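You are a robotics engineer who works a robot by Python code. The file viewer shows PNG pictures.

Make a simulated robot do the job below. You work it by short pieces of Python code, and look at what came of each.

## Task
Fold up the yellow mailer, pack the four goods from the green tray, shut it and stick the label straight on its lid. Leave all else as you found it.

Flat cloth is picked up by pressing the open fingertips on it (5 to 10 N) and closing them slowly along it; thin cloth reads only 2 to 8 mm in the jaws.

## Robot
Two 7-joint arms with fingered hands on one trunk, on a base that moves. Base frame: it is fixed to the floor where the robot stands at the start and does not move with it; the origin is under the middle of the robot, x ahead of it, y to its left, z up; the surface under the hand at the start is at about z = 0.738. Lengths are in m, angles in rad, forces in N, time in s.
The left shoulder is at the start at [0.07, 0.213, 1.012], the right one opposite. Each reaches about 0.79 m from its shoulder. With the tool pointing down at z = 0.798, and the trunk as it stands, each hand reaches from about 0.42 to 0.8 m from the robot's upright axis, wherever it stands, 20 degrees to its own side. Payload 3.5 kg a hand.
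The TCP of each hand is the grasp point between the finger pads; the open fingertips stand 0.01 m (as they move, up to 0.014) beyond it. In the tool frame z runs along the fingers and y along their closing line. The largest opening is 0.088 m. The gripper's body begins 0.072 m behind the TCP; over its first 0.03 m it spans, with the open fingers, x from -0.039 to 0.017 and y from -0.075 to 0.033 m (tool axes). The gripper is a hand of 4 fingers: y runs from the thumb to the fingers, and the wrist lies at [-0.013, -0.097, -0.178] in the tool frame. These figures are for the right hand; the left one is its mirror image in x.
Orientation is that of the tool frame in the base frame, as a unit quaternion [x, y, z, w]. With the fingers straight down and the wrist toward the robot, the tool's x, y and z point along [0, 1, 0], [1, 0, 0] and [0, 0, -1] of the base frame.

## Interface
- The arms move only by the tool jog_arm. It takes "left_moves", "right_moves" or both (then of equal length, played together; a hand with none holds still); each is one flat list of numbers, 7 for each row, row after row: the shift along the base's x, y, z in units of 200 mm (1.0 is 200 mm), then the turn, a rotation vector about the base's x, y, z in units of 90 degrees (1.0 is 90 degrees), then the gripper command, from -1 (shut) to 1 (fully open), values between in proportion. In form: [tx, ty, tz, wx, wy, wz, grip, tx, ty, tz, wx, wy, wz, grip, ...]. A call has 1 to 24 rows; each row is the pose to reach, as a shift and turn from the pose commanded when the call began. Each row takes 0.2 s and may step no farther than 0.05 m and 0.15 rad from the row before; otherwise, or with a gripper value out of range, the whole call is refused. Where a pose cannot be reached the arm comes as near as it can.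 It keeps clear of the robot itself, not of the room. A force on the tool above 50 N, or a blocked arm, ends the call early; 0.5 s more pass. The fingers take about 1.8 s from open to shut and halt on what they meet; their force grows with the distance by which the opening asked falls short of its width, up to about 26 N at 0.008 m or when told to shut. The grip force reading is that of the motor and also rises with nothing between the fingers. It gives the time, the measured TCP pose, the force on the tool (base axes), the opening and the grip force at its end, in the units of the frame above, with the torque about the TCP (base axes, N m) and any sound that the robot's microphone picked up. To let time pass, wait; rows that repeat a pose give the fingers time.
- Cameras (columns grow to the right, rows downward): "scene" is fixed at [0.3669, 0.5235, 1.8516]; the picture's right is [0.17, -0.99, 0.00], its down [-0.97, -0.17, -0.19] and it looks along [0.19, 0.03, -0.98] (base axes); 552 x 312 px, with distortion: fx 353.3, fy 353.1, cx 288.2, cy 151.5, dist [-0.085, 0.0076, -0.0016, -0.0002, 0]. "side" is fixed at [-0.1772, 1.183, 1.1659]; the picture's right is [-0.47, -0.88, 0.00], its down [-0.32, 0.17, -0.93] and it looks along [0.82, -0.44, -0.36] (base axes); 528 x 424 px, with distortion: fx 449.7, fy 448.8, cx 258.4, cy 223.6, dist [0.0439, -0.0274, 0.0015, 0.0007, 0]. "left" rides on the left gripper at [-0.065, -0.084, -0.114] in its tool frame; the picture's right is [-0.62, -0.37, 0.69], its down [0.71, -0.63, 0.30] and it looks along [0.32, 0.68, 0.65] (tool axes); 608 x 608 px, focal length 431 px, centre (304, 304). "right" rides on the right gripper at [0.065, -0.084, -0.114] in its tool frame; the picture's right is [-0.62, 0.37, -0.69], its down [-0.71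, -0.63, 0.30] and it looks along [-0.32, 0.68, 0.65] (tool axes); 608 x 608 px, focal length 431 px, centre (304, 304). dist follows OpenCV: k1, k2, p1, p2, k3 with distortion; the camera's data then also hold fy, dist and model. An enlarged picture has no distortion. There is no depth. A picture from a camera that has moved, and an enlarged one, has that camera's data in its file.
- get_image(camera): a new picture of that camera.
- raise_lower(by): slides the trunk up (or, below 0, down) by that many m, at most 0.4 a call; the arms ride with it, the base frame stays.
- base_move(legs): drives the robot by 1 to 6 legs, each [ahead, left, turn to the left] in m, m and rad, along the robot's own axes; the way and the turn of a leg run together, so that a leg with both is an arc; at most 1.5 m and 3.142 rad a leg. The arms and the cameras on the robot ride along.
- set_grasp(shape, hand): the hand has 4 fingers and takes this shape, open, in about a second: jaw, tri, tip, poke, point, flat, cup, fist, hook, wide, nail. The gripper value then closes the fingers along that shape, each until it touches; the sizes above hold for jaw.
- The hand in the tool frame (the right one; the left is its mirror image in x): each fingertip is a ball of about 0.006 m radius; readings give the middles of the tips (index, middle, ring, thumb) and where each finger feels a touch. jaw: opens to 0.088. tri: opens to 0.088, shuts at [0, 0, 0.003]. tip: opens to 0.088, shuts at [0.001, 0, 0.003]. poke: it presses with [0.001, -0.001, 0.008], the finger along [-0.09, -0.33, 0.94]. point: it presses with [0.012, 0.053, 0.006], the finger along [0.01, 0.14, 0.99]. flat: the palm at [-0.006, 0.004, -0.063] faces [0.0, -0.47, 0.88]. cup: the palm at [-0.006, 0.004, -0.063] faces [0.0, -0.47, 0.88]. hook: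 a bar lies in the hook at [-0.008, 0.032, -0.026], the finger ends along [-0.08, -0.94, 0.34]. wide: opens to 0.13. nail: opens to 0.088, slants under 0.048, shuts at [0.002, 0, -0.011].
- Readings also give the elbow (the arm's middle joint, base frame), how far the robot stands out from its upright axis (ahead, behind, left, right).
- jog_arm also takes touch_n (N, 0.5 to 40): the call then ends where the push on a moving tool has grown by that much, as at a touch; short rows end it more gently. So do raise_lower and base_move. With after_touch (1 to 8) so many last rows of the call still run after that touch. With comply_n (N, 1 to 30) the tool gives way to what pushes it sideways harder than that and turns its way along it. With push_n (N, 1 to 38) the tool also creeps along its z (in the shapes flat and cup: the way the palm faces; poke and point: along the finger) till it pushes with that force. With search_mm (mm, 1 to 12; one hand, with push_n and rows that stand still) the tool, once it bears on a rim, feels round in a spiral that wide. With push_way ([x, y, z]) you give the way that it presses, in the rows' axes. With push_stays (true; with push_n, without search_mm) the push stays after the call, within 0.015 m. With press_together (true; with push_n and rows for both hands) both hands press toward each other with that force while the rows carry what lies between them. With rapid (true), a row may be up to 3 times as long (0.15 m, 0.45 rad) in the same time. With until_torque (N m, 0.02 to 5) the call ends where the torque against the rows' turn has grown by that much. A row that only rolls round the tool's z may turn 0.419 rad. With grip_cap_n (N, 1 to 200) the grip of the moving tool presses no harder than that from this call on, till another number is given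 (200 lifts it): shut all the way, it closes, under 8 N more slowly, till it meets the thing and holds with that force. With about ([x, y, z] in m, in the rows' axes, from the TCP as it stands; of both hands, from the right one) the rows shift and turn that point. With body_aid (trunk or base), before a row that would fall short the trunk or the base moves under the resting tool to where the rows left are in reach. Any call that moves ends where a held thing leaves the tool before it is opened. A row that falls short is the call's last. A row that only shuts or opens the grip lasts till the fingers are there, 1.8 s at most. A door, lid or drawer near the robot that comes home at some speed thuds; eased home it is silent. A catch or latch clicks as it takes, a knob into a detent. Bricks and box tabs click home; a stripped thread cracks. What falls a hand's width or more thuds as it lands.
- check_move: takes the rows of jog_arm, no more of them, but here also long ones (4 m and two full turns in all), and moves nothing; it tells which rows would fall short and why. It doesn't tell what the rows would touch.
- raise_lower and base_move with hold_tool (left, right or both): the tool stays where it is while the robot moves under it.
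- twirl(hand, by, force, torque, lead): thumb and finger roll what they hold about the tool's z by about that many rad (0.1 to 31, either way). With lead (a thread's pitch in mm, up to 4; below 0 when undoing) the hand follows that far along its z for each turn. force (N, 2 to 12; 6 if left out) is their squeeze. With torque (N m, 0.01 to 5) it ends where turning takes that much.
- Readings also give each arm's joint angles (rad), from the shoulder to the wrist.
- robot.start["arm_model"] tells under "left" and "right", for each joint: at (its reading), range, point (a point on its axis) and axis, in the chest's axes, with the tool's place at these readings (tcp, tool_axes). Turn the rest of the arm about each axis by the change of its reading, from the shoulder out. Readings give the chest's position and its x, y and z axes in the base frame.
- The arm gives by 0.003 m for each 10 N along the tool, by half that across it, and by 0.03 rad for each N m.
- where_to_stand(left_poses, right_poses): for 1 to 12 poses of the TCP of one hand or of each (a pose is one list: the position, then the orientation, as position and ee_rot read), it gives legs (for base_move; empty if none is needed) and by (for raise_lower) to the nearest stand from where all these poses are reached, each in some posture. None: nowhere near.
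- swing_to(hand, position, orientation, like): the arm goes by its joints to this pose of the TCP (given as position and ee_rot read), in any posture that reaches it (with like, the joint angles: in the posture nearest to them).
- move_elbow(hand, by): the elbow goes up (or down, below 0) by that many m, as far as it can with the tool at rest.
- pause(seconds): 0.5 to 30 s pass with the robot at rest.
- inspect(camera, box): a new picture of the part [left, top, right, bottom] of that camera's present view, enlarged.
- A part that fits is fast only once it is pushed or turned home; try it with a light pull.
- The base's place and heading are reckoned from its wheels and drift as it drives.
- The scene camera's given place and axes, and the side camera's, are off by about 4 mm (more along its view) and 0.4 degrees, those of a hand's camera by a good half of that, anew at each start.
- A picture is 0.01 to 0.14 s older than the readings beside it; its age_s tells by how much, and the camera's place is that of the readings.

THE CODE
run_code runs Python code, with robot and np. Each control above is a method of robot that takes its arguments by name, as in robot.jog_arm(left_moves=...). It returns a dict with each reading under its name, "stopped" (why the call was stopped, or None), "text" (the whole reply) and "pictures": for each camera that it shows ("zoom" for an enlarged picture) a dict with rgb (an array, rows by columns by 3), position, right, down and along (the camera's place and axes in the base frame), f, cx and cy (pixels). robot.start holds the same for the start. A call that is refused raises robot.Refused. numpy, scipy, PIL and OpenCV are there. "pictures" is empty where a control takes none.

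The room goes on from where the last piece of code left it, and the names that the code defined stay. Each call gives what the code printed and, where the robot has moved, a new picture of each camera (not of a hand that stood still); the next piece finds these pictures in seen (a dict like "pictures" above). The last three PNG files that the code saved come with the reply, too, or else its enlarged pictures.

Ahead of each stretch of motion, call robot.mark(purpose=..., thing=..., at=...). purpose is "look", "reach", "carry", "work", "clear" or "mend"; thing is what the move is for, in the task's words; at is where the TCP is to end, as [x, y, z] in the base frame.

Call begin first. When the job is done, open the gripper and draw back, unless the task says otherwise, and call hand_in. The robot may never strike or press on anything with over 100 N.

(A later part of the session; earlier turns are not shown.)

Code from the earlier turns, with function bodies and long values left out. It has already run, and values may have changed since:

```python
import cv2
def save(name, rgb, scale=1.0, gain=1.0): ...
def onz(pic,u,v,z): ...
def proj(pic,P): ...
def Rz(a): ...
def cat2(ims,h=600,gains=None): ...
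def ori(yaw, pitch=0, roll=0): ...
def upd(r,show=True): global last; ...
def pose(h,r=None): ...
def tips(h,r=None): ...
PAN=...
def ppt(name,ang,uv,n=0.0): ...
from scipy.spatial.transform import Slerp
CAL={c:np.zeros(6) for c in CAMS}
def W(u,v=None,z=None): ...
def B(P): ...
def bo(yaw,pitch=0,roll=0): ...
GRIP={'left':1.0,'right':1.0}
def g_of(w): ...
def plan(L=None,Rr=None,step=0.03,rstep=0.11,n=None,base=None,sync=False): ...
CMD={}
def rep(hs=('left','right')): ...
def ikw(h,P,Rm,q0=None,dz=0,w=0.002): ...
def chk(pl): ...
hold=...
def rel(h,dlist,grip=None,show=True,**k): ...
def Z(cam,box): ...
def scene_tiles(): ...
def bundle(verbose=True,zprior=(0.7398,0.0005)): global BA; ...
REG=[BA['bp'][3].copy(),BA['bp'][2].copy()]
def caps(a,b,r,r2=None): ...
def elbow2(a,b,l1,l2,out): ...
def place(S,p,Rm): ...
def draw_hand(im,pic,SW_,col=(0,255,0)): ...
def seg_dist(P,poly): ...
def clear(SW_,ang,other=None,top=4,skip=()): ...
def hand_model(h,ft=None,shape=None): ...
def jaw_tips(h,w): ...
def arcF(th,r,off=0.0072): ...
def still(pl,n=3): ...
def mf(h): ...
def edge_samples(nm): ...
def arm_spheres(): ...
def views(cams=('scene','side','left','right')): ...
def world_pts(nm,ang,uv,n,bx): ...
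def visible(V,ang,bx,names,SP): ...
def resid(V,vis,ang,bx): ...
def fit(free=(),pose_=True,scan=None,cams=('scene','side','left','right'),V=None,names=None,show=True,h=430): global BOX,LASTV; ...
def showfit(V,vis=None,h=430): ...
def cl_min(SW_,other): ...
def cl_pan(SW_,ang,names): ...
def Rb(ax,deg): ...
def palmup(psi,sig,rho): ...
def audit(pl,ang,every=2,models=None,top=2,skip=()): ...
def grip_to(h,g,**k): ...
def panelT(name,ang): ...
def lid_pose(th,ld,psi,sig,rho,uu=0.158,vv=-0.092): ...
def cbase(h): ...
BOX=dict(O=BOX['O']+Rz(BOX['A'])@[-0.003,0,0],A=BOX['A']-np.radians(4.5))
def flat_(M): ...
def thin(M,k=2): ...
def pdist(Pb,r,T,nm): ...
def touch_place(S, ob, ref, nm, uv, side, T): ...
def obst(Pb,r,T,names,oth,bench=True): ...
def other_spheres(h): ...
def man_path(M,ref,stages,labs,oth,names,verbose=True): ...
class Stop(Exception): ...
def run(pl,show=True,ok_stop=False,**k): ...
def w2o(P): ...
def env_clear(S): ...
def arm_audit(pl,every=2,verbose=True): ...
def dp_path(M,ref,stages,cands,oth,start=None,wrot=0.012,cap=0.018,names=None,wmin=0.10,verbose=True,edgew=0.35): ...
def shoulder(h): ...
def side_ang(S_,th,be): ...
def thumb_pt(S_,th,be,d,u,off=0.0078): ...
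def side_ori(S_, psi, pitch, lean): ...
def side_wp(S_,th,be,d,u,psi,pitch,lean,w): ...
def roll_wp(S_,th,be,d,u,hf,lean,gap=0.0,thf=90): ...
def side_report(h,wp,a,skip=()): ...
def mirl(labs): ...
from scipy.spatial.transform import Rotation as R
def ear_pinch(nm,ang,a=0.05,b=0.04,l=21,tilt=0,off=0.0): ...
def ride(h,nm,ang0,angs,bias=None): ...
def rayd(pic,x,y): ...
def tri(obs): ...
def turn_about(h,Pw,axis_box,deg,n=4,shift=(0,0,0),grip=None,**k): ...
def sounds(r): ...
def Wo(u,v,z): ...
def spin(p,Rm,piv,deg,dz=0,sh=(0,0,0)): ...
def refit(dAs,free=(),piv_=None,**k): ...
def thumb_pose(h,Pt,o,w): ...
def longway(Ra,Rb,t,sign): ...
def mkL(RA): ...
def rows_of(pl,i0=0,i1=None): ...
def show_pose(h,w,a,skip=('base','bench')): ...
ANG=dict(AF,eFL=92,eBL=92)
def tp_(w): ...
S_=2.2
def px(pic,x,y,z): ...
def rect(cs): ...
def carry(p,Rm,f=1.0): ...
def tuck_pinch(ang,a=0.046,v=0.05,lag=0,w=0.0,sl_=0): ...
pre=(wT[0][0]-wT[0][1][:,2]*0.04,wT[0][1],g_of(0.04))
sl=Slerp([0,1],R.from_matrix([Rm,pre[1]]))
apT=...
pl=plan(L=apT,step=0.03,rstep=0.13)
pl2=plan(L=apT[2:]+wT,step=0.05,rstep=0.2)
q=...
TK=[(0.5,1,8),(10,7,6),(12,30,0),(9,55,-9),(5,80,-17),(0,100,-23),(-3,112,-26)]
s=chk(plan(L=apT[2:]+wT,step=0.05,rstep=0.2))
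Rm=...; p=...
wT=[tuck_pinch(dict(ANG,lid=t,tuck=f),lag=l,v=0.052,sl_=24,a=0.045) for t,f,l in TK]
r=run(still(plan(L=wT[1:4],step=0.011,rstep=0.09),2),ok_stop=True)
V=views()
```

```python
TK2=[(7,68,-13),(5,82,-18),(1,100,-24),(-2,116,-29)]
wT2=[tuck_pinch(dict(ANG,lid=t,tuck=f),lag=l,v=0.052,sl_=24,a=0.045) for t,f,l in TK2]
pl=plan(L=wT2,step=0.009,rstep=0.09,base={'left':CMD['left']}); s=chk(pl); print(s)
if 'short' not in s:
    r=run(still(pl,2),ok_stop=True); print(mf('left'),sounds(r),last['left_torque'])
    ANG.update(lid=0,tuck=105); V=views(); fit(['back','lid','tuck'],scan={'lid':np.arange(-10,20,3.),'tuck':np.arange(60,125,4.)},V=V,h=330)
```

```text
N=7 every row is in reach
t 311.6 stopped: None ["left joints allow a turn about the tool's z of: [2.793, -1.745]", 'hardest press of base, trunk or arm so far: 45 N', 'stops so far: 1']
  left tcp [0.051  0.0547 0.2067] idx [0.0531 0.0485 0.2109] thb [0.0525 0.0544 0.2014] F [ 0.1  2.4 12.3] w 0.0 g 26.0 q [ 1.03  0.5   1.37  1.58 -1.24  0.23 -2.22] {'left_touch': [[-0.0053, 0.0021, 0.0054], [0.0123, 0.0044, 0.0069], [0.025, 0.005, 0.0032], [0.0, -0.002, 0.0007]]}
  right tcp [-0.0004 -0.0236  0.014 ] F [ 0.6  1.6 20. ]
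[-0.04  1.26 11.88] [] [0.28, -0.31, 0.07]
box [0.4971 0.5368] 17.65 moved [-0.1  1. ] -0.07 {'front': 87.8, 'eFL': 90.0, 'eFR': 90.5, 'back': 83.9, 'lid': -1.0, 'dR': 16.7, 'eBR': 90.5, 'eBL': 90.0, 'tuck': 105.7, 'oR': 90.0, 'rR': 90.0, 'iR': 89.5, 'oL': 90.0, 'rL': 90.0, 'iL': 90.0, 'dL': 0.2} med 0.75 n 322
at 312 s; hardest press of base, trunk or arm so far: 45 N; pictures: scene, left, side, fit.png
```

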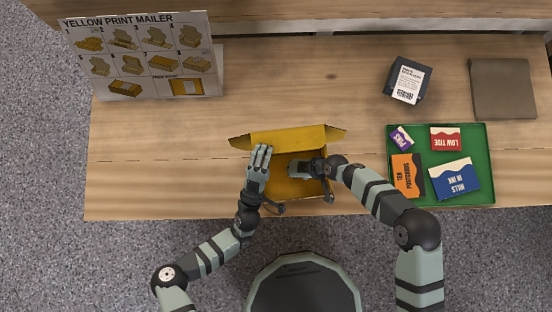

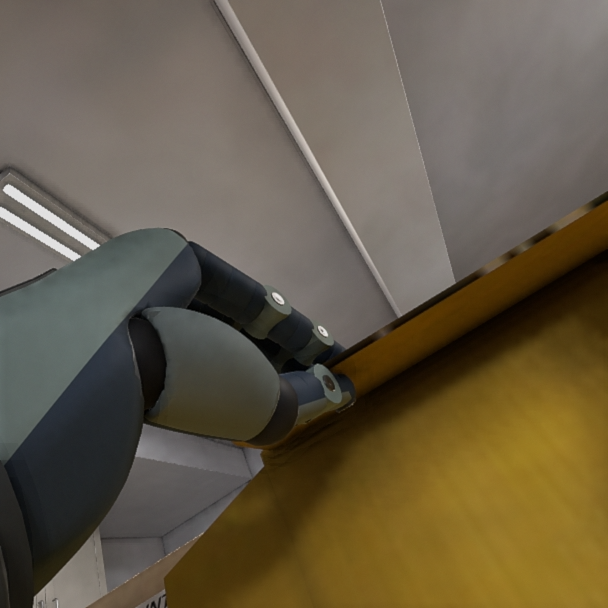

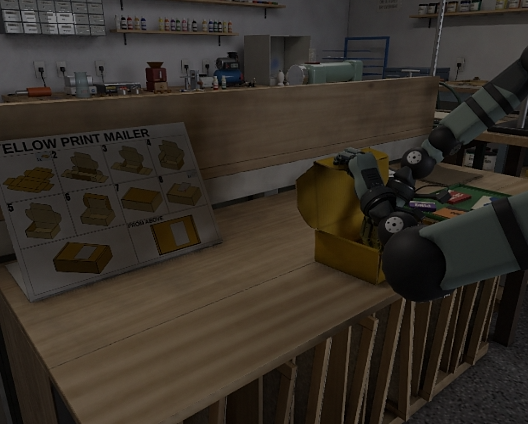

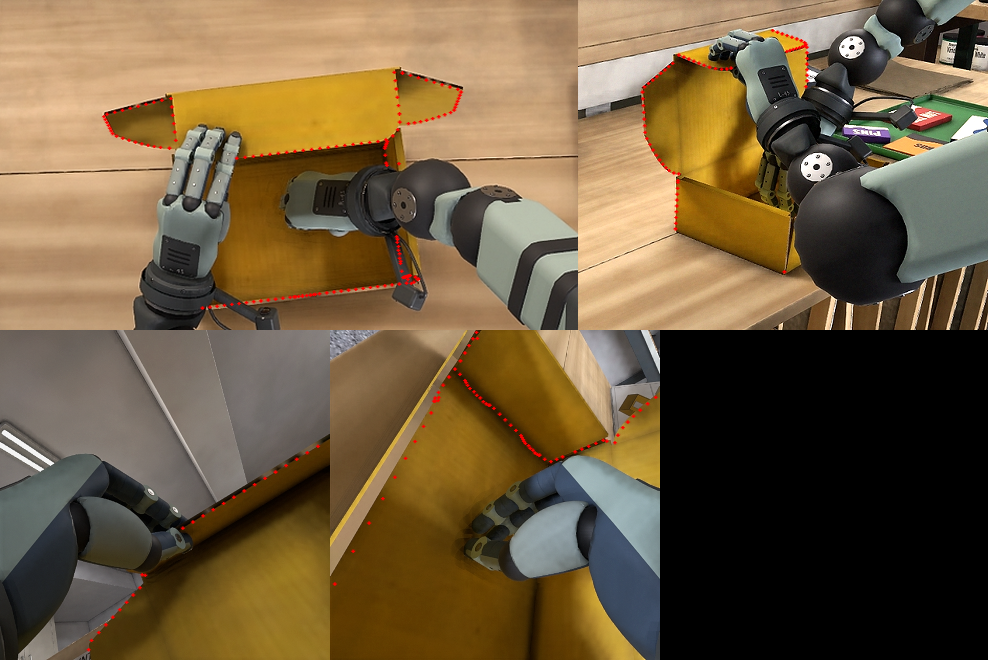

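```python
def flap_pinch(S_,ang,s=0.103,d=0.037,lam=45,tau=16,w=0.0):
    sg=1 if S_=='L' else -1; nm='d'+S_
    Rp,tp=panelT(nm,ang); P=ppt(nm,ang,(0.143+s,sg*(0.103+d)))[0]+[0,0,0.0011]
    sh,dh,n=Rp[:,0],sg*Rp[:,1],Rp[:,2]; l,t=np.radians(lam),np.radians(tau)
    out=np.cos(l)*sh+np.sin(l)*dh
    z=-(np.cos(t)*out-np.sin(t)*n); y=-(np.cos(t)*n+np.sin(t)*out)
    o=Rz(BOX['A'])@np.c_[np.cross(y,z),y,z]
    return (W(P)-o@[0,0,0.003],o,g_of(w) if w>0 else -1)
AFp=dict(ANG,lid=0,tuck=53,back=85)
FP=[(0,0,0),(2,30,4),(5,60,10),(10,93,18),(28,94,18),(50,92,18)]
def two(wl,wr,a):
    Hl=place(hand_model('left',jaw_tips('left',0.002),'jaw'),wl[0],wl[1]); Hr=place(hand_model('right',jaw_tips('right',0.002),'jaw'),wr[0],wr[1])
    return clear(Hl,a,Hr,top=5,skip=('dL',))
for lam in (35,45):
    wl=[];wr=[]
    for t,f,tau in FP:
        a=dict(AFp,lid=t,dL=f,dR=f); wl.append(flap_pinch('L',a,lam=lam,tau=tau)); wr.append(flap_pinch('R',a,lam=lam,tau=tau)); print(t,f,B(wl[-1][0]).round(3),two(wl[-1],wr[-1],a))
    p,Rm=pose('left'); mid=(W(0.02,0.14,0.26),Slerp([0,1],R.from_matrix([Rm,wl[0][1]]))(0.5).as_matrix())
    print(chk(plan(L=[mid]+wl,Rr=[(W(0,-0.14,0.24),bo(30,0,0))]+wr,step=0.05,rstep=0.25,sync=True)))
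    q=np.array(last['left_joint angles'])
    for w in [mid]+wl: q,e1,e2=ikw('left',w[0],w[1],q); print('   ',q.round(2),round(e1,3))
```

```text
0 0 [0.09  0.142 0.174] index/lid 26 thumb/lid 31 middle/lid 38 index/tuck 48 ring/lid 51
2 30 [0.067 0.137 0.176] index/lid 26 thumb/lid 31 middle/lid 38 index/tuck 48 thumb/tuck 48
5 60 [0.047 0.123 0.175] index/lid 26 thumb/lid 31 thumb/tuck 35 middle/lid 37 palm/tuck 43
10 93 [0.033 0.102 0.171] thumb/tuck 23 index/lid 25 palm/tuck 27 thumb/lid 31 wrist/tuck 35
28 94 [0.004 0.101 0.151] thumb/tuck 22 index/lid 25 palm/tuck 26 thumb/lid 31 wrist/o-wrist 31
50 92 [-0.021  0.103  0.116] ring/rL 16 ring/oL 16 ring/iL 16 ring/eFL 21 thumb/tuck 23
N=18 left hand would fall short: row 16, 18 (row 16: the arm would meet the other arm; short by 0.021 m and 0.209 rad; another posture of the arm reaches the last pose; with body_aid the robot looks for a place from which the rows are in reach) | right hand would fall short: row 16, 18 (row 16: the arm would meet the other arm; short by 0.023 m and 0.279 rad; another posture of the arm reaches the last pose; with body_aid the robot looks for a place from which the rows are in reach)
    [ 1.54  1.08  1.56  2.12  0.16  0.64 -1.06] 0.0
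    [ 1.66  0.65  1.54  1.25  0.83 -0.12 -0.67] 0.0
    [ 1.7   0.66  1.56  1.6   1.03  0.38 -0.03] 0.0
    [1.76 0.45 1.51 1.64 1.43 0.57 0.77] 0.0
    [2.   0.1  1.1  1.58 1.45 0.27 1.61] 0.0
    [ 2.04 -0.09  0.85  1.86  1.45  0.5   2.24] 0.0
    [ 1.95 -0.38  0.49  1.91  1.45  0.7   2.79] 0.018
0 0 [0.09  0.142 0.174] index/lid 27 thumb/lid 31 middle/lid 37 index/tuck 48 ring/lid 49
2 30 [0.067 0.137 0.175] index/lid 26 thumb/lid 31 middle/lid 36 index/tuck 48 ring/lid 48
5 60 [0.047 0.123 0.174] index/lid 26 thumb/lid 31 middle/lid 36 thumb/tuck 44 index/tuck 47
10 93 [0.032 0.102 0.171] index/lid 25 thumb/lid 31 wrist/o-wrist 34 thumb/tuck 34 middle/lid 35
28 94 [0.004 0.101 0.151] index/lid 25 wrist/o-wrist 27 thumb/lid 31 thumb/tuck 34 middle/lid 35
50 92 [-0.021  0.103  0.116] ring/rL 15 ring/oL 15 palm/oL 15 palm/front 16 ring/iL 16
N=18 left hand would fall short: row 16, 17, 18 (row 16: the arm would meet the other arm; short by 0.022 m and 0.227 rad; another posture of the arm reaches the last pose; with body_aid the robot looks for a place from which the rows are in reach) | right hand would fall short: row 16, 17, 18 (row 16: the arm would meet the other arm; short by 0.022 m and 0.244 rad; another posture of the arm reaches the last pose; with body_aid the robot looks for a place from which the rows are in reach)
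    [ 1.5   1.1   1.55  2.11  0.04  0.57 -1.06] 0.0
    [ 1.6   0.72  1.54  1.28  0.67 -0.22 -0.6 ] 0.0
    [ 1.62  0.78  1.56  1.7   0.81  0.41 -0.05] 0.0
    [1.69 0.55 1.53 1.79 1.31 0.75 0.81] 0.0
    [2.01 0.06 1.03 1.7  1.45 0.43 1.83] 0.0
    [ 2.05 -0.3   0.66  1.87  1.45  0.54  2.55] 0.0
    [ 1.9  -0.38  0.43  1.86  1.45  0.79  2.84] 0.033
at 312 s; hardest press of base, trunk or arm so far: 45 N; pictures: scene, side
```

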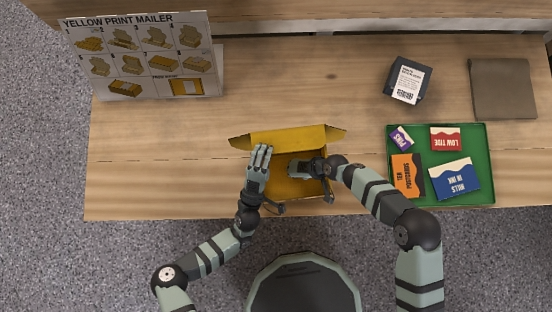

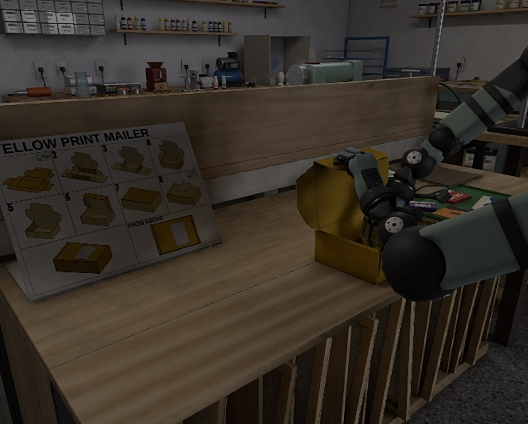

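```python
for lam,tauE,lamE in ((35,26,35),(35,32,35),(45,28,30),(30,28,20)):
    FP=[(0,0,0,lam),(2,30,6,lam),(5,60,tauE*0.6,lam),(10,93,tauE,lam),(28,94,tauE,(lam+lamE)/2),(50,92,tauE,lamE)]
    wl=[];wr=[]
    for t,f,tau,lm in FP:
        a=dict(AFp,lid=t,dL=f,dR=f); wl.append(flap_pinch('L',a,lam=lm,tau=tau,s=0.107,d=0.041)); wr.append(flap_pinch('R',a,lam=lm,tau=tau,s=0.107,d=0.041))
    print(lam,tauE,lamE,two(wl[-1],wr[-1],a))
    p,Rm=pose('left'); mid=(W(0.02,0.14,0.26),Slerp([0,1],R.from_matrix([Rm,wl[0][1]]))(0.5).as_matrix())
    print(chk(plan(L=[mid]+wl,Rr=[(W(0,-0.14,0.24),bo(30,0,0))]+wr,step=0.05,rstep=0.22,sync=True)))
    H=place(hand_model('left',jaw_tips('left',0.002),'jaw'),wl[-1][0],wl[-1][1]); print('    pry',clear(H,a,None,top=3,skip=[k for k in PAN if k!='dL']+['bench']))
```

```text
35 26 35 ring/rL 15 ring/oL 15 ring/iL 16 ring/eFL 20 thumb/tuck 27
N=19 left hand would fall short: row 18, 19 (row 18: the arm would meet the other arm; short by 0.012 m and 0.105 rad; another posture of the arm reaches the last pose; with body_aid the robot looks for a place from which the rows are in reach) | right hand would fall short: row 19 (row 19: joint 2, 5 at its end (1 is at the shoulder); short by 0.018 m and 0.192 rad; another posture of the arm reaches the last pose; with body_aid the robot looks for a place from which the rows are in reach)
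    pry thumb/dL -3 index/dL -1 middle/dL -1
35 32 35 ring/rL 15 ring/oL 15 ring/iL 16 ring/eFL 20 index/lid 28
N=19 left hand would fall short: row 19 (row 19: joint 5 at its end (1 is at the shoulder); short by 0.016 m and 0.14 rad; another posture of the arm reaches the last pose; with body_aid the robot looks for a place from which the rows are in reach) | right hand would fall short: row 19 (row 19: joint 2, 5, 7 at its end (1 is at the shoulder); short by 0.016 m and 0.175 rad; another posture of the arm reaches the last pose; with body_aid the robot looks for a place from which the rows are in reach)
    pry thumb/dL -5 index/dL -1 middle/dL -1
45 28 30 ring/rL 16 ring/oL 16 ring/iL 17 ring/eFL 20 thumb/tuck 22
N=18 left hand would fall short: row 18 (row 18: the arm would meet the other arm; short by 0.032 m and 0.192 rad; another posture of the arm reaches the last pose; with body_aid the robot looks for a place from which the rows are in reach) | right hand would fall short: row 18 (row 18: joint 2, 5, 7 at its end (1 is at the shoulder); short by 0.013 m and 0.07 rad; another posture of the arm reaches the last pose; with body_aid the robot looks for a place from which the rows are in reach)
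    pry thumb/dL -4 index/dL -1 middle/dL -1
30 28 20 thumb/tuck 13 ring/rL 17 ring/oL 17 ring/iL 18 ring/eFL 21
N=18 every row is in reach
    pry thumb/dL -3 index/dL -1 middle/dL -1
at 312 s; hardest press of base, trunk or arm so far: 45 N; pictures: scene, side
```

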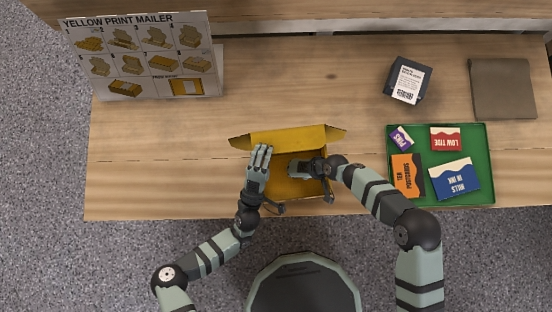

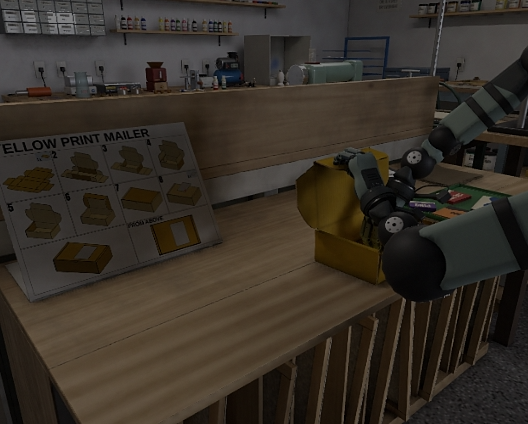

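```python
Ub=Rz(BOX['A'])[:,0]; Vb=Rz(BOX['A'])[:,1]
w0=flap_pinch('L',dict(AFp,dL=0),lam=30,tau=0,s=0.107,d=0.041); preL=(w0[0]-w0[1][:,2]*0.05,w0[1],g_of(0.04))
p,Rm=pose('left'); sl=Slerp([0,1],R.from_matrix([Rm,preL[1]]))
wp=[(p+[0,0,0.008]-0.002*Ub,Rm,g_of(0.03)),(p+[0,0,0.026]-0.014*Ub+0.004*Vb,sl(0.08).as_matrix(),g_of(0.044)),(W(0.005,0.085,0.255),sl(0.3).as_matrix()),(W(0.04,0.155,0.26),sl(0.75).as_matrix()),preL]
pl=plan(L=wp[1:],step=0.022,rstep=0.12); print(chk(pl)); audit(pl,AFp,1,top=2)
robot.mark(purpose="clear",thing="yellow mailer's tuck flap",at=preL[0].round(3).tolist())
r=run(plan(L=wp[:1],n=4,base={'left':cbase('left')}),ok_stop=True,show=False); print(r['stopped'])
r=run(plan(L=wp[1:],step=0.02,rstep=0.12),ok_stop=True); print(sounds(r))
ANG.update(lid=0,tuck=53); V=views(); fit(['back','front','lid','tuck','dL','dR'],scan={'lid':np.arange(-10,20,3.),'tuck':np.arange(35,75,4.)},V=V,h=330)
```

```text
N=13 every row is in reach
0 l: middle/tuck -7 ring/tuck -7
1 l: ring/tuck -1 middle/tuck -0
2 l: middle/tuck 10 ring/tuck 10
3 l: middle/tuck 21 ring/tuck 23
4 l: middle/tuck 22 index/tuck 22
5 l: index/tuck 21 middle/tuck 24
6 l: index/tuck 24 middle/tuck 31
7 l: index/tuck 32 middle/tuck 40
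8 l: index/tuck 41 middle/tuck 51
9 l: index/tuck 50 middle/tuck 60
10 l: middle/dL 48 ring/dL 48
11 l: middle/dL 37 ring/dL 38
12 l: middle/dL 34 thumb/dL 35
None
t 316.3 stopped: None ["left joints allow a turn about the tool's z of: [1.222, -0.873]", 'hardest press of base, trunk or arm so far: 45 N', 'stops so far: 1']
  left tcp [0.0946 0.1688 0.2217] idx [0.1198 0.1615 0.2187] thb [0.0687 0.168  0.2221] F [-0.5 -0.   0.3] w 0.0398 g 0.1 q [ 1.76  0.62  1.6   1.16  1.02 -0.15 -0.77] {}
  right tcp [-0.0004 -0.025   0.0137] F [-0.8  0.1 20.8]
[]
box [0.4981 0.5358] 18.15 moved [ 0.6 -1.3] 0.5 {'front': 87.0, 'eFL': 90.0, 'eFR': 90.5, 'back': 85.6, 'lid': 1.1, 'dR': 16.3, 'eBR': 90.5, 'eBL': 90.0, 'tuck': 54.4, 'oR': 90.0, 'rR': 90.0, 'iR': 89.5, 'oL': 90.0, 'rL': 90.0, 'iL': 90.0, 'dL': -2.2} med 0.87 n 475
at 316 s; hardest press of base, trunk or arm so far: 45 N; pictures: scene, left, side, fit.png
```

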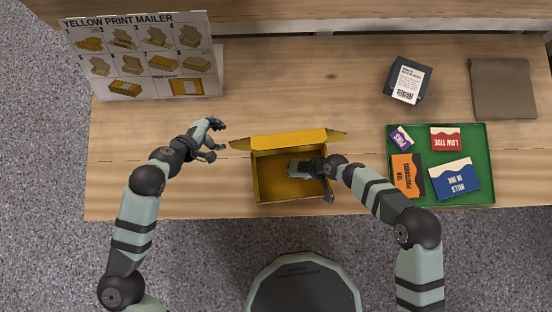

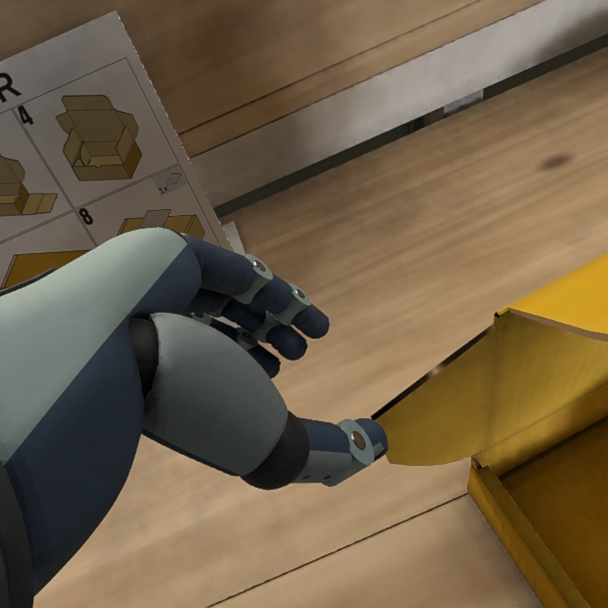

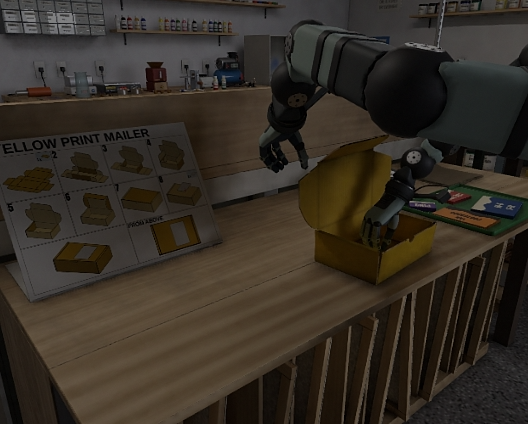

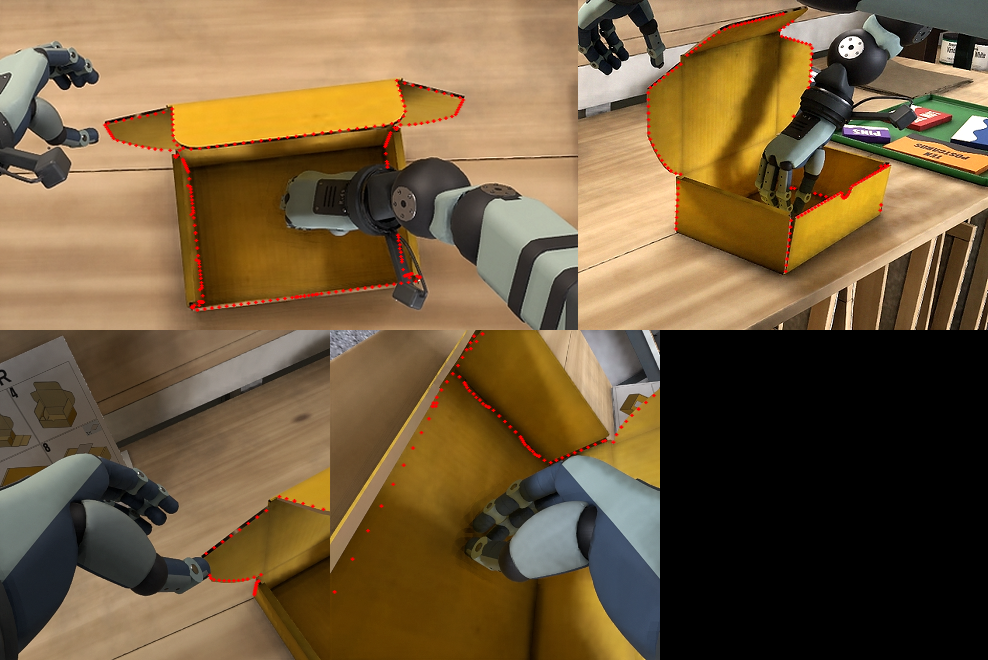

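```python
print(REG,CAL)
tz=Z('scene',[380,112,504,218]); save('a.png',tz['rgb'],scale=2.2,gain=1.1)
```

```text
[array([0.4198, 0.5332, 0.2115]), array([0.4169, 0.532 , 0.2287])] {'scene': array([0.0013, 0.0079, 0.0021, 0.0016, 0.0008, 0.0027]), 'side': array([-0.002 ,  0.0019, -0.0027, -0.0015, -0.0009, -0.0003]), 'left': array([-0.0004,  0.0022, -0.0034,  0.0008, -0.0021, -0.0002]), 'right': array([-0.0006, -0.0001, -0.0019,  0.0013,  0.0006, -0.0013])}
at 316 s; hardest press of base, trunk or arm so far: 45 N; pictures: a.png
```

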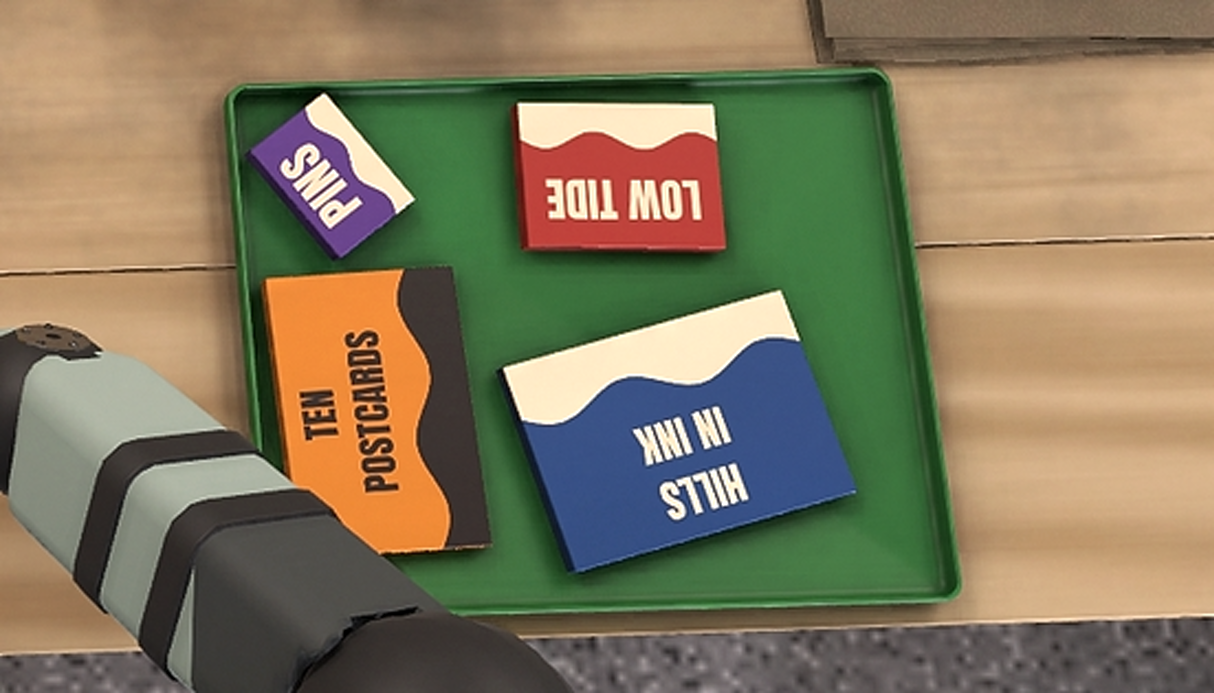

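```python
GOODS={'hills':([(503,369),(779,290),(856,492),(572,570)],0.0125),'post':([(264,278),(452,266),(491,546),(299,559)],0.012),'low':([(517,102),(714,103),(726,249),(526,249)],0.016),'pins':([(324,93),(414,200),(341,256),(250,149)],0.016)}
GC={k:np.array([px(tz,x,y,0.7375+h) for x,y in cs]) for k,(cs,h) in GOODS.items()}
for k in GC: print(k,[np.round(x,4) for x in rect(GC[k])])
cH=GC['hills'].mean(0); oH=ori(25.9)
p,Rm=pose('right'); sl=Slerp([0,1],R.from_matrix([Rm,oH]))
hov=(np.r_[cH[:2],0.7375+0.075]-0.012*oH[:,1],oH,1)
wp=[(p+[0,0,0.03],Rm,g_of(0.02)),(W(-0.012,-0.045,0.095),sl(0.08).as_matrix(),g_of(0.04)),(W(-0.025,-0.14,0.115),sl(0.25).as_matrix(),g_of(0.06)),(W(-0.05,-0.33,0.105),sl(0.7).as_matrix(),1),hov]
pl=plan(Rr=wp,step=0.034,rstep=0.13,base={'right':cbase('right')}); print(chk(pl)); audit(pl,ANG,1,top=2); arm_audit(pl)
```

```text
hills [array([0.5833, 0.0233, 0.75  ]), np.float64(0.1478), np.float64(0.1039), np.float64(-63.9184), np.float64(-154.2708)]
post [array([0.5649, 0.1712, 0.7495]), np.float64(0.0951), np.float64(0.1405), np.float64(-75.492), np.float64(-165.5762)]
low [array([0.7062, 0.0655, 0.7535]), np.float64(0.1004), np.float64(0.0761), np.float64(-79.4053), np.float64(-170.3114)]
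pins [array([0.6795, 0.209 , 0.7535]), np.float64(0.0698), np.float64(0.0487), np.float64(-131.9958), np.float64(137.4504)]
N=18 every row is in reach
0 r: index/base 23 middle/base 24
1 r: wrist/tuck 35 ring/lid 41
2 r: wrist/tuck 36 thumb/iR 36
3 r: thumb/iR 22 thumb/rR 22
4 r: ring/iR 34 ring/rR 34
5 r: index/iR 34 index/rR 34
6 r: index/rR 39 index/oR 39
7 r: ring/dR 43 middle/dR 50
8 r: middle/dR 66 ring/dR 67
9 r: index/dR 91 middle/dR 92
10 r: index/bench 97 middle/bench 97
11 r: index/bench 95 middle/bench 96
12 r: index/bench 90 middle/bench 91
13 r: index/bench 85 middle/bench 86
14 r: index/bench 80 middle/bench 81
15 r: index/bench 75 middle/bench 76
16 r: index/bench 70 middle/bench 71
17 r: index/bench 66 middle/bench 66
right arm clearance 173 mm ('bench', 0) lowest wrist 0.215
at 316 s; hardest press of base, trunk or arm so far: 45 N; pictures: scene, side
```

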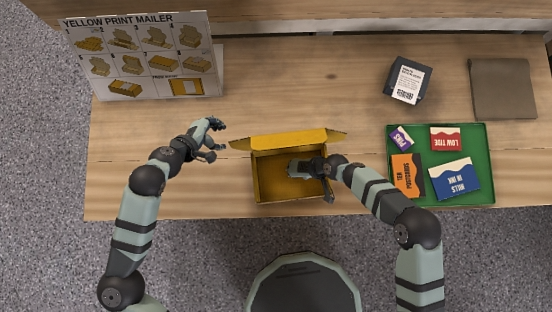

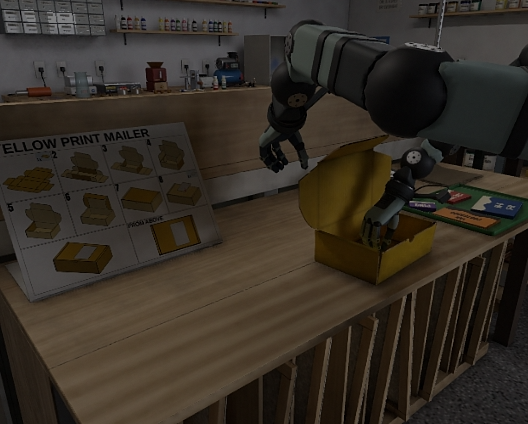

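```python
robot.mark(purpose="reach",thing="goods: HILLS IN INK in the green tray",at=np.r_[cH[:2],0.745].round(3).tolist())
r=run(pl,ok_stop=True,show=False); print(r['stopped'],sounds(r))
if r['stopped']: r=run(plan(Rr=wp[1:],step=0.034,rstep=0.13),show=False)
r=robot.set_grasp(shape='wide',hand='right'); upd(r,False); GRIP['right']=1; rep(['right']); print(last['right_fingertips'])
rp=Z('right',[0,0,608,608])
def draw(pic,polys,gain=1.0):
    im=np.clip(pic['rgb']*gain,0,255).astype(np.uint8).copy()
    for P in polys:
        P=np.array(P); Q=np.vstack([np.linspace(P[i],P[(i+1)%len(P)],30) for i in range(len(P))]); Q=Q[(Q-pic['position'])@pic['along']>0.02]
        if len(Q):
            for x,y in proj(pic,Q): cv2.circle(im,(int(round(x)),int(round(y))),1,(255,0,0),-1)
    return im
save('a.png',draw(rp,GC.values(),1.2),scale=1.5)
```

```text
None []
t 321.9 stopped: None ['hardest press of base, trunk or arm so far: 45 N', 'stops so far: 1']
  left tcp [0.0982 0.1695 0.2221] F [-0.8 -0.2  0.3]
  right tcp [-0.092  -0.5149  0.0741] idx [-0.0247 -0.5015  0.0804] thb [-0.1614 -0.5241  0.0866] F [0.1 0.5 0.5] w 0.1194 g 0.0 q [ 2.65  0.98 -0.44  1.58 -0.09 -0.3  -1.12] {}
[[0.0046, 0.0684, -0.0077], [-0.0101, 0.0699, -0.0095], [-0.0223, 0.0695, -0.0125], [-0.0002, -0.0702, -0.0111]]
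at 322 s; hardest press of base, trunk or arm so far: 45 N; pictures: scene, right, side, a.png
```

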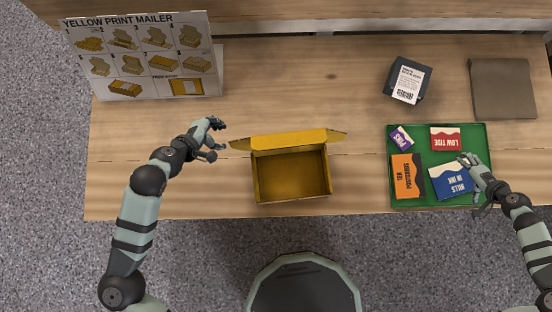

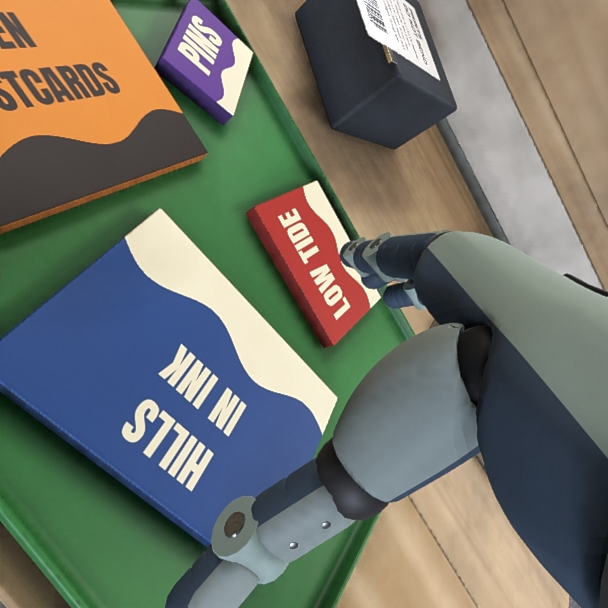

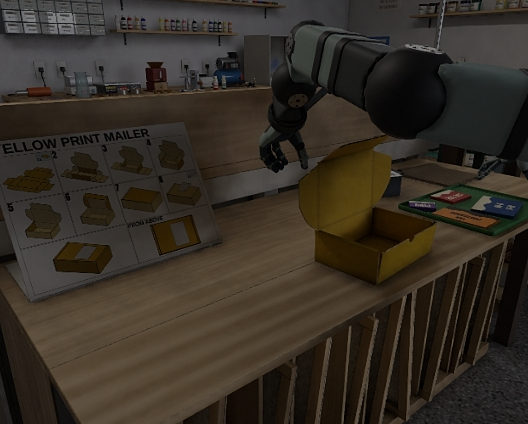

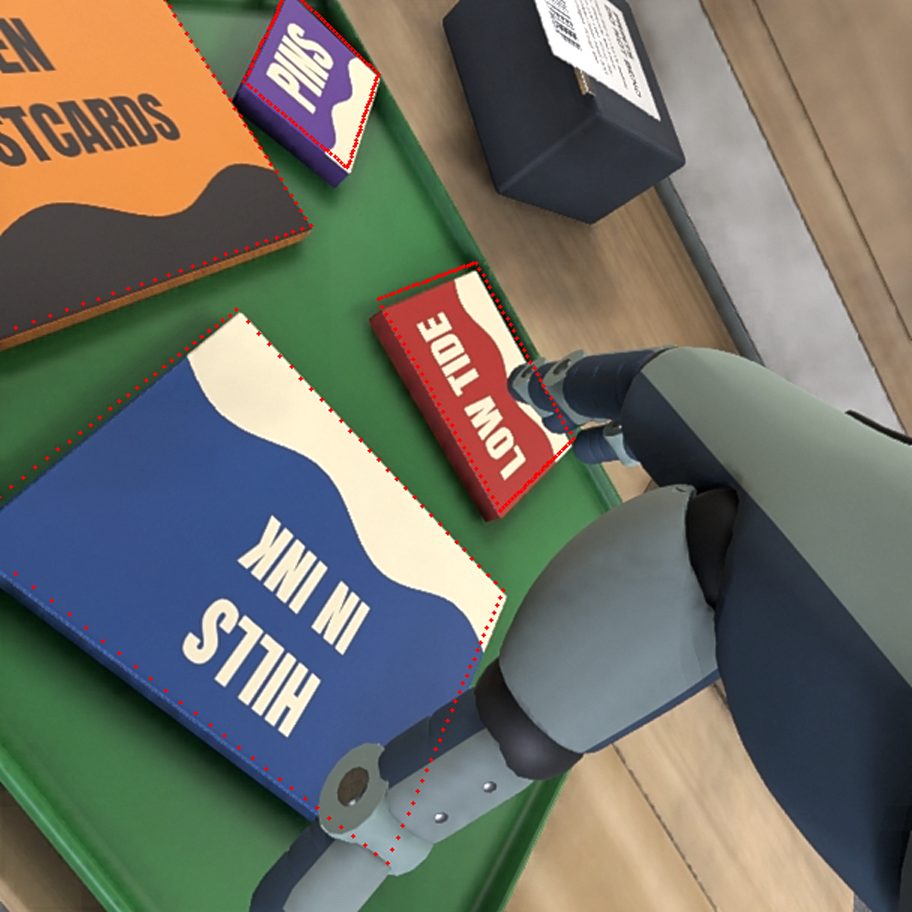

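```python
lab_r1=Z('right',[280,0,480,160]); hz=Z('right',[0,180,400,580])
def T2(a_,b_): 
    P,e=tri([(tz,((a_[0]+.5)/S_-.5,(a_[1]+.5)/S_-.5)),(rp,((b_[0]+.5)/1.5-.5,(b_[1]+.5)/1.5-.5))]); return P.round(4),round(P[2]-0.7375,4),round(e,4)
print('hills BL',T2((503,369),(243,313)),'BR',T2((779,290),(506,596)))
print('post BR',T2((452,266),(310,232)))
print('low BL',T2((517,102),(477,270)),'FL',T2((526,249),(382,309)),'FR',T2((726,249),(500,517)))
print('pins',T2((324,93),(289,-3)),T2((414,200),(380,76)),T2((341,256),(350,170)))
for nm,pts in {'hills front edge':[(10,581),(314,818)],'hills back':[(243,313),(506,596)],'hills left':[(0,510)]}.items():
    print(nm,[np.round((onz(rp,x/1.5,y/1.5,0.75)-cH)@oH,4)[:2] for x,y in pts])
print('post side',onz(rp,310/1.5,232/1.5,0.7495).round(4))
def bottom(pic,top,xy):
    d_=rayd(pic,*xy); o_=np.array(pic['position']); t_=((top-o_)[:2]@d_[:2])/(d_[:2]@d_[:2]); return round((o_+t_*d_)[2]-0.7375,4)
save('a.png',cat2([lab_r1['rgb'],hz['rgb']],608,gains=[1.1,1.3]))
```

```text
hills BL (array([0.5983, 0.1109, 0.7496]), np.float64(0.0121), np.float64(0.0011)) BR (array([ 0.6635, -0.0217,  0.7495]), np.float64(0.012), np.float64(0.0013))
post BR (array([0.6457, 0.1415, 0.7467]), np.float64(0.0092), np.float64(0.0002))
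low BL (array([0.7364, 0.119 , 0.7503]), np.float64(0.0128), np.float64(0.0011)) FL (array([0.6613, 0.1059, 0.7502]), np.float64(0.0127), np.float64(0.0015)) FR (array([0.6794, 0.0073, 0.7501]), np.float64(0.0126), np.float64(0.0008))
pins (array([0.6976, 0.2339, 0.7638]), np.float64(0.0263), np.float64(0.0217)) (array([0.6639, 0.1781, 0.7924]), np.float64(0.0549), np.float64(0.0015)) (array([0.6587, 0.18  , 0.7453]), np.float64(0.0078), np.float64(0.0232))
hills front edge [array([ 0.0583, -0.0537]), array([-0.0442, -0.0546])]
hills back [array([0.0712, 0.0522]), array([-0.0769,  0.0523])]
hills left [array([ 0.0716, -0.0431])]
post side [0.6433 0.1397 0.7495]
at 322 s; hardest press of base, trunk or arm so far: 45 N; pictures: a.png
```

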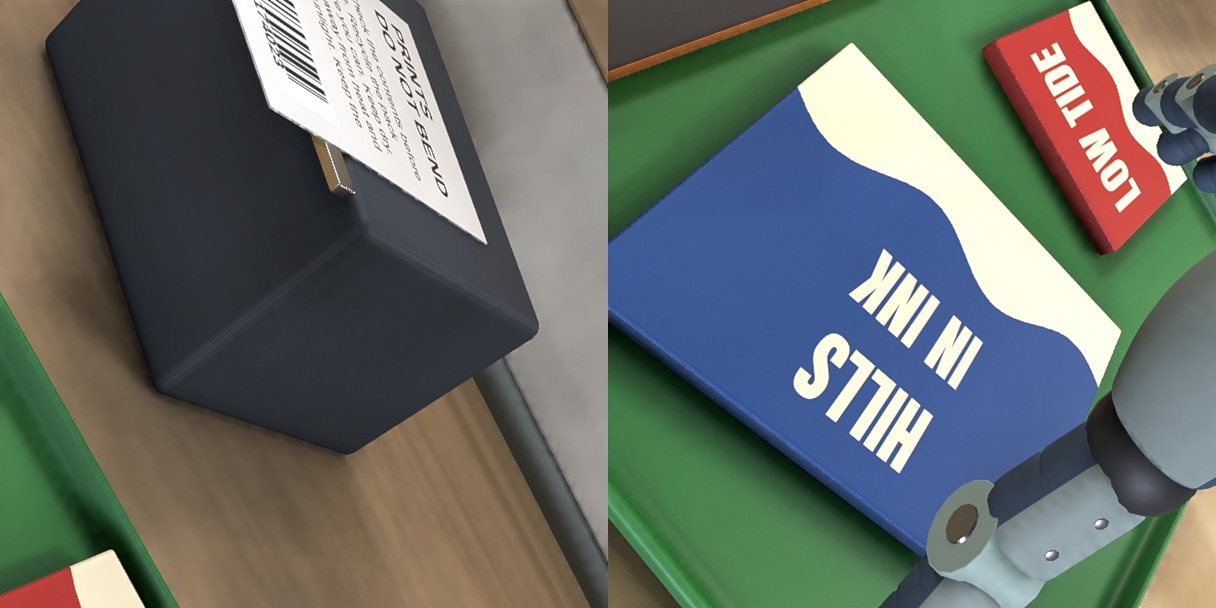

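```python
gw=lambda w: float(np.clip(w/0.13*2-1,-1,1))
cH2=cH-0.001*oH[:,1]-0.001*oH[:,0]
r=run(plan(Rr=[(np.r_[cH2[:2],0.7375+0.04],oH,gw(0.119)),(np.r_[cH2[:2],0.7375+0.018],oH,gw(0.119))],step=0.015)); print(last['right_fingertips'],(tips('right')[:,2]-0.7375).round(4))
r=rel('right',[(0,0,-0.005),(0,0,-0.010),(0,0,-0.014),(0,0,-0.018)],touch_n=3); print(last['right_fingertips'],(tips('right')[:,2]-0.7375).round(4))
```

```text
t 323.8 stopped: None ["right joints allow a turn about the tool's z of: [2.443, -1.222]", 'hardest press of base, trunk or arm so far: 45 N', 'stops so far: 1']
  left tcp [0.0982 0.1693 0.2222] F [0.1 0.5 0. ]
  right tcp [-0.0817 -0.516   0.0168] idx [-0.0205 -0.5027  0.0226] thb [-0.1433 -0.5244  0.0227] F [ 0.2  0.3 -0.5] w 0.1197 g 0.0 q [ 2.35  1.07 -0.24  1.45 -0.16 -0.26 -1.15] {}
[[0.0048, 0.0624, -0.0058], [-0.0105, 0.0655, -0.006], [-0.023, 0.066, -0.0097], [0.0001, -0.0622, -0.0059]] [0.0226 0.0227 0.0264 0.0227]
t 325.3 stopped: stopped in row 4 (right hand): the force on the tool changed by as much as was asked; the commanded pose now lies on the row's line, as far along as the tool got ["right joints allow a turn about the tool's z of: [2.443, -1.222]", 'hardest press of base, trunk or arm so far: 45 N', 'stops so far: 1', "stopped in row 4 (right hand): the force on the tool changed by as much as was asked; the commanded pose now lies on the row's line, as far along as the tool got"]
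  left tcp [0.0983 0.1695 0.2218] F [-0.1 -0.1 -0.1]
  right tcp [-0.0804 -0.5165  0.0041] idx [-0.0162 -0.503   0.0119] thb [-0.1453 -0.5252  0.0112] F [-0.5  0.2 -0.7] w 0.1194 g 0.1 q [ 2.27  1.08 -0.19  1.42 -0.18 -0.24 -1.15] {}
[[0.0047, 0.0654, -0.0077], [-0.0105, 0.0661, -0.0071], [-0.023, 0.066, -0.0097], [0.0003, -0.0655, -0.0072]] [0.0119 0.0112 0.0138 0.0112]
at 325 s; hardest press of base, trunk or arm so far: 45 N; pictures: scene, right, side
```

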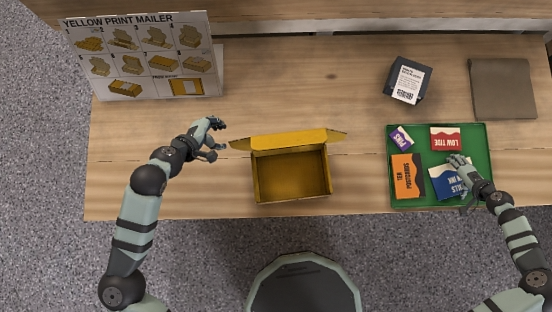

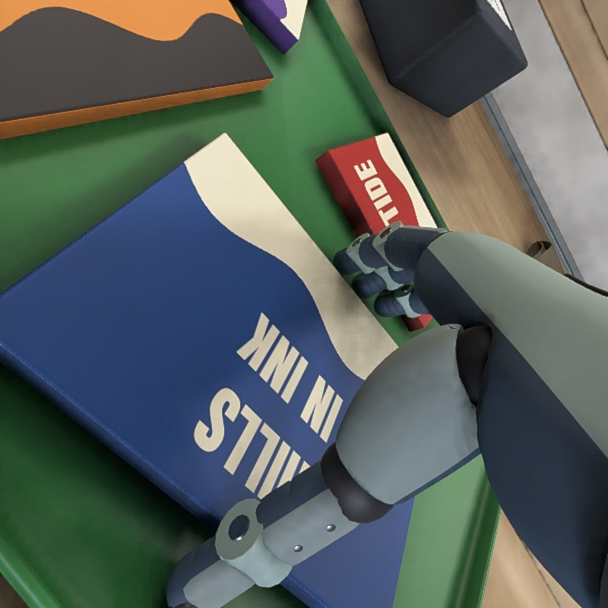

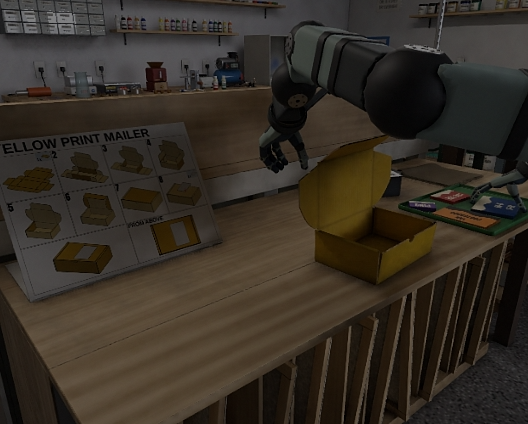

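```python
r=rel('right',[(0,0,0.0005),(0,0,0.0012),(0,0,0.0012),(0,0,0.0012),(0,0,0.0012)],grip=-1,grip_cap_n=14); print(last['right_fingertips'],(tips('right')[:,2]-0.7375).round(4))
robot.mark(purpose="carry",thing="goods: HILLS IN INK, into the mailer",at=W(0.002,0,0.004).round(3).tolist())
r=rel('right',[(0,0,0.006),(0,0,0.015),(0,0,0.028),(0,0,0.04),(0,0,0.04)]); print(r['stopped'],mf('right'),last['right_fingertips'])
save('a.png',cat2([Z('side',[440,170,528,240])['rgb'],Z('scene',[420,130,510,215])['rgb']],500,gains=[3,1]))
```

```text
t 327.0 stopped: None ["right joints allow a turn about the tool's z of: [2.443, -1.222]", 'hardest press of base, trunk or arm so far: 45 N', 'stops so far: 1']
  left tcp [0.097  0.1698 0.2212] F [-0.2  0.4 -0.6]
  right tcp [-0.0759 -0.5154  0.0086] idx [-0.0189 -0.5024  0.0119] thb [-0.1376 -0.5249  0.0135] F [2.3 0.5 6.6] w 0.1062 g 0.0 q [ 2.29  1.08 -0.2   1.43 -0.19 -0.24 -1.16] {'right_touch': [None, [-0.0079, 0.0641, 0.0062], None, [0.0003, -0.0547, -0.0066]]}
[[0.0049, 0.0583, -0.0022], [-0.0083, 0.0605, 0.0], [-0.0233, 0.0562, -0.0028], [-0.0007, -0.0623, -0.0061]] [0.0119 0.0097 0.0125 0.0135]
t 328.6 stopped: None ["right joints allow a turn about the tool's z of: [2.443, -1.222]", 'hardest press of base, trunk or arm so far: 45 N', 'stops so far: 1']
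  left tcp [0.0976 0.1679 0.2209] F [-0.   1.2  0.4]
  right tcp [-0.0801 -0.5196  0.0459] idx [-0.0312 -0.5081  0.0442] thb [-0.1316 -0.5266  0.0458] F [-1.   0.3 -0.3] w 0.0863 g 0.1 q [ 2.48  1.03 -0.32  1.49 -0.14 -0.29 -1.13] {}
None None [[0.0048, 0.05, 0.0017], [-0.0098, 0.0411, 0.0045], [-0.0225, 0.0503, -0.0009], [0.0, -0.0519, 0.0001]]
at 329 s; hardest press of base, trunk or arm so far: 45 N; pictures: scene, right, side, a.png
```

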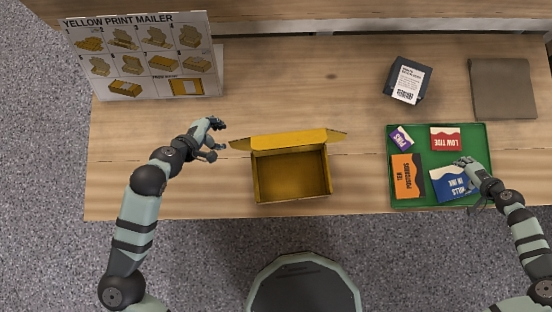

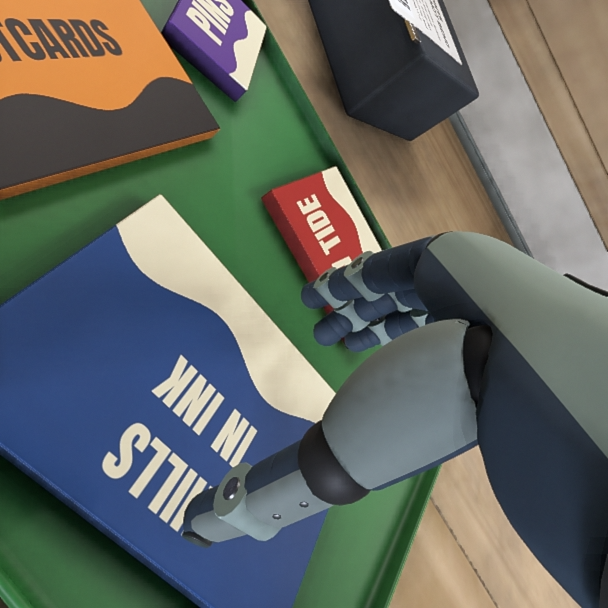

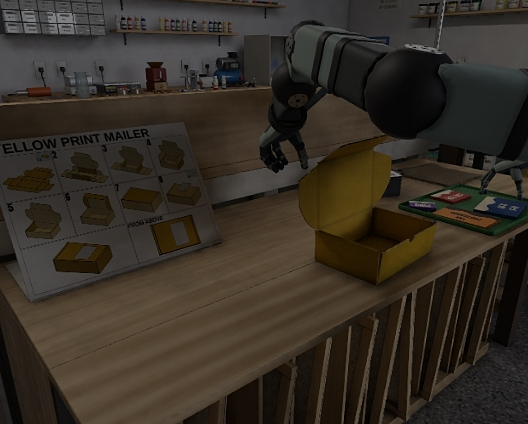

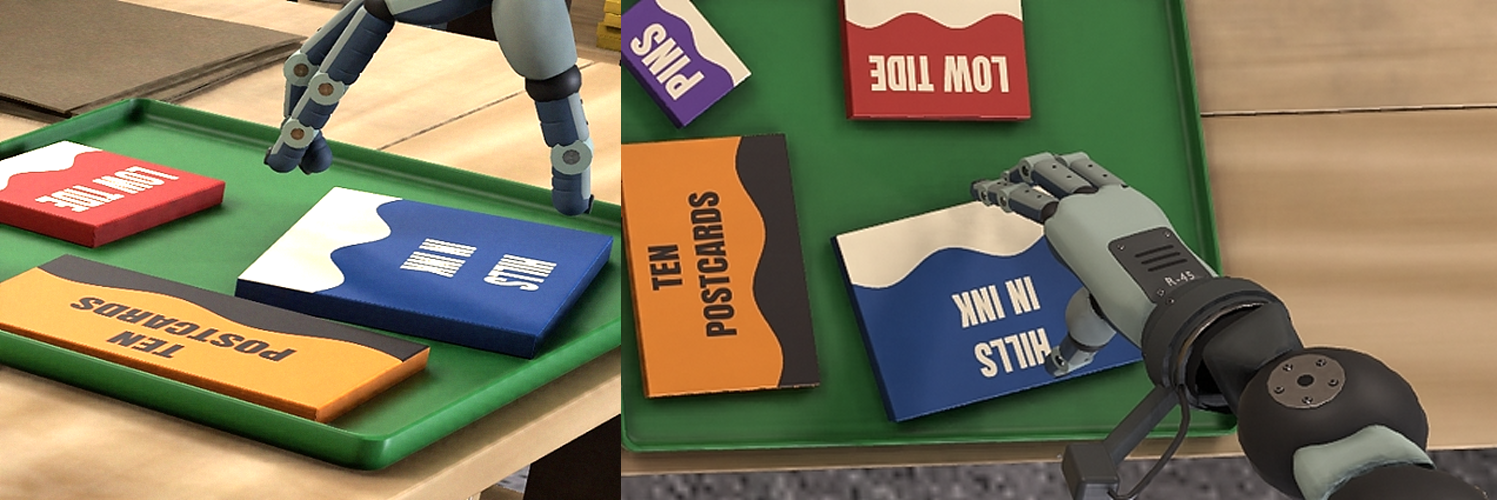

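```python
rp2=Z('right',[0,0,608,608])
pts=[onz(rp2,x,y,0.7495) for x,y in ((162,195),(335,393),(0,447),(205,603),(0,303))]
print([np.round((P-cH)@oH,4)[:2].tolist() for P in pts])
save('a.png',draw(rp2,[GC['hills']],1.3),scale=1.3)
```

```text
[[0.073, 0.0456], [-0.0524, 0.0417], [0.0467, -0.0614], [-0.0362, -0.0633], [0.0764, -0.032]]
at 331 s; hardest press of base, trunk or arm so far: 45 N; pictures: a.png
```

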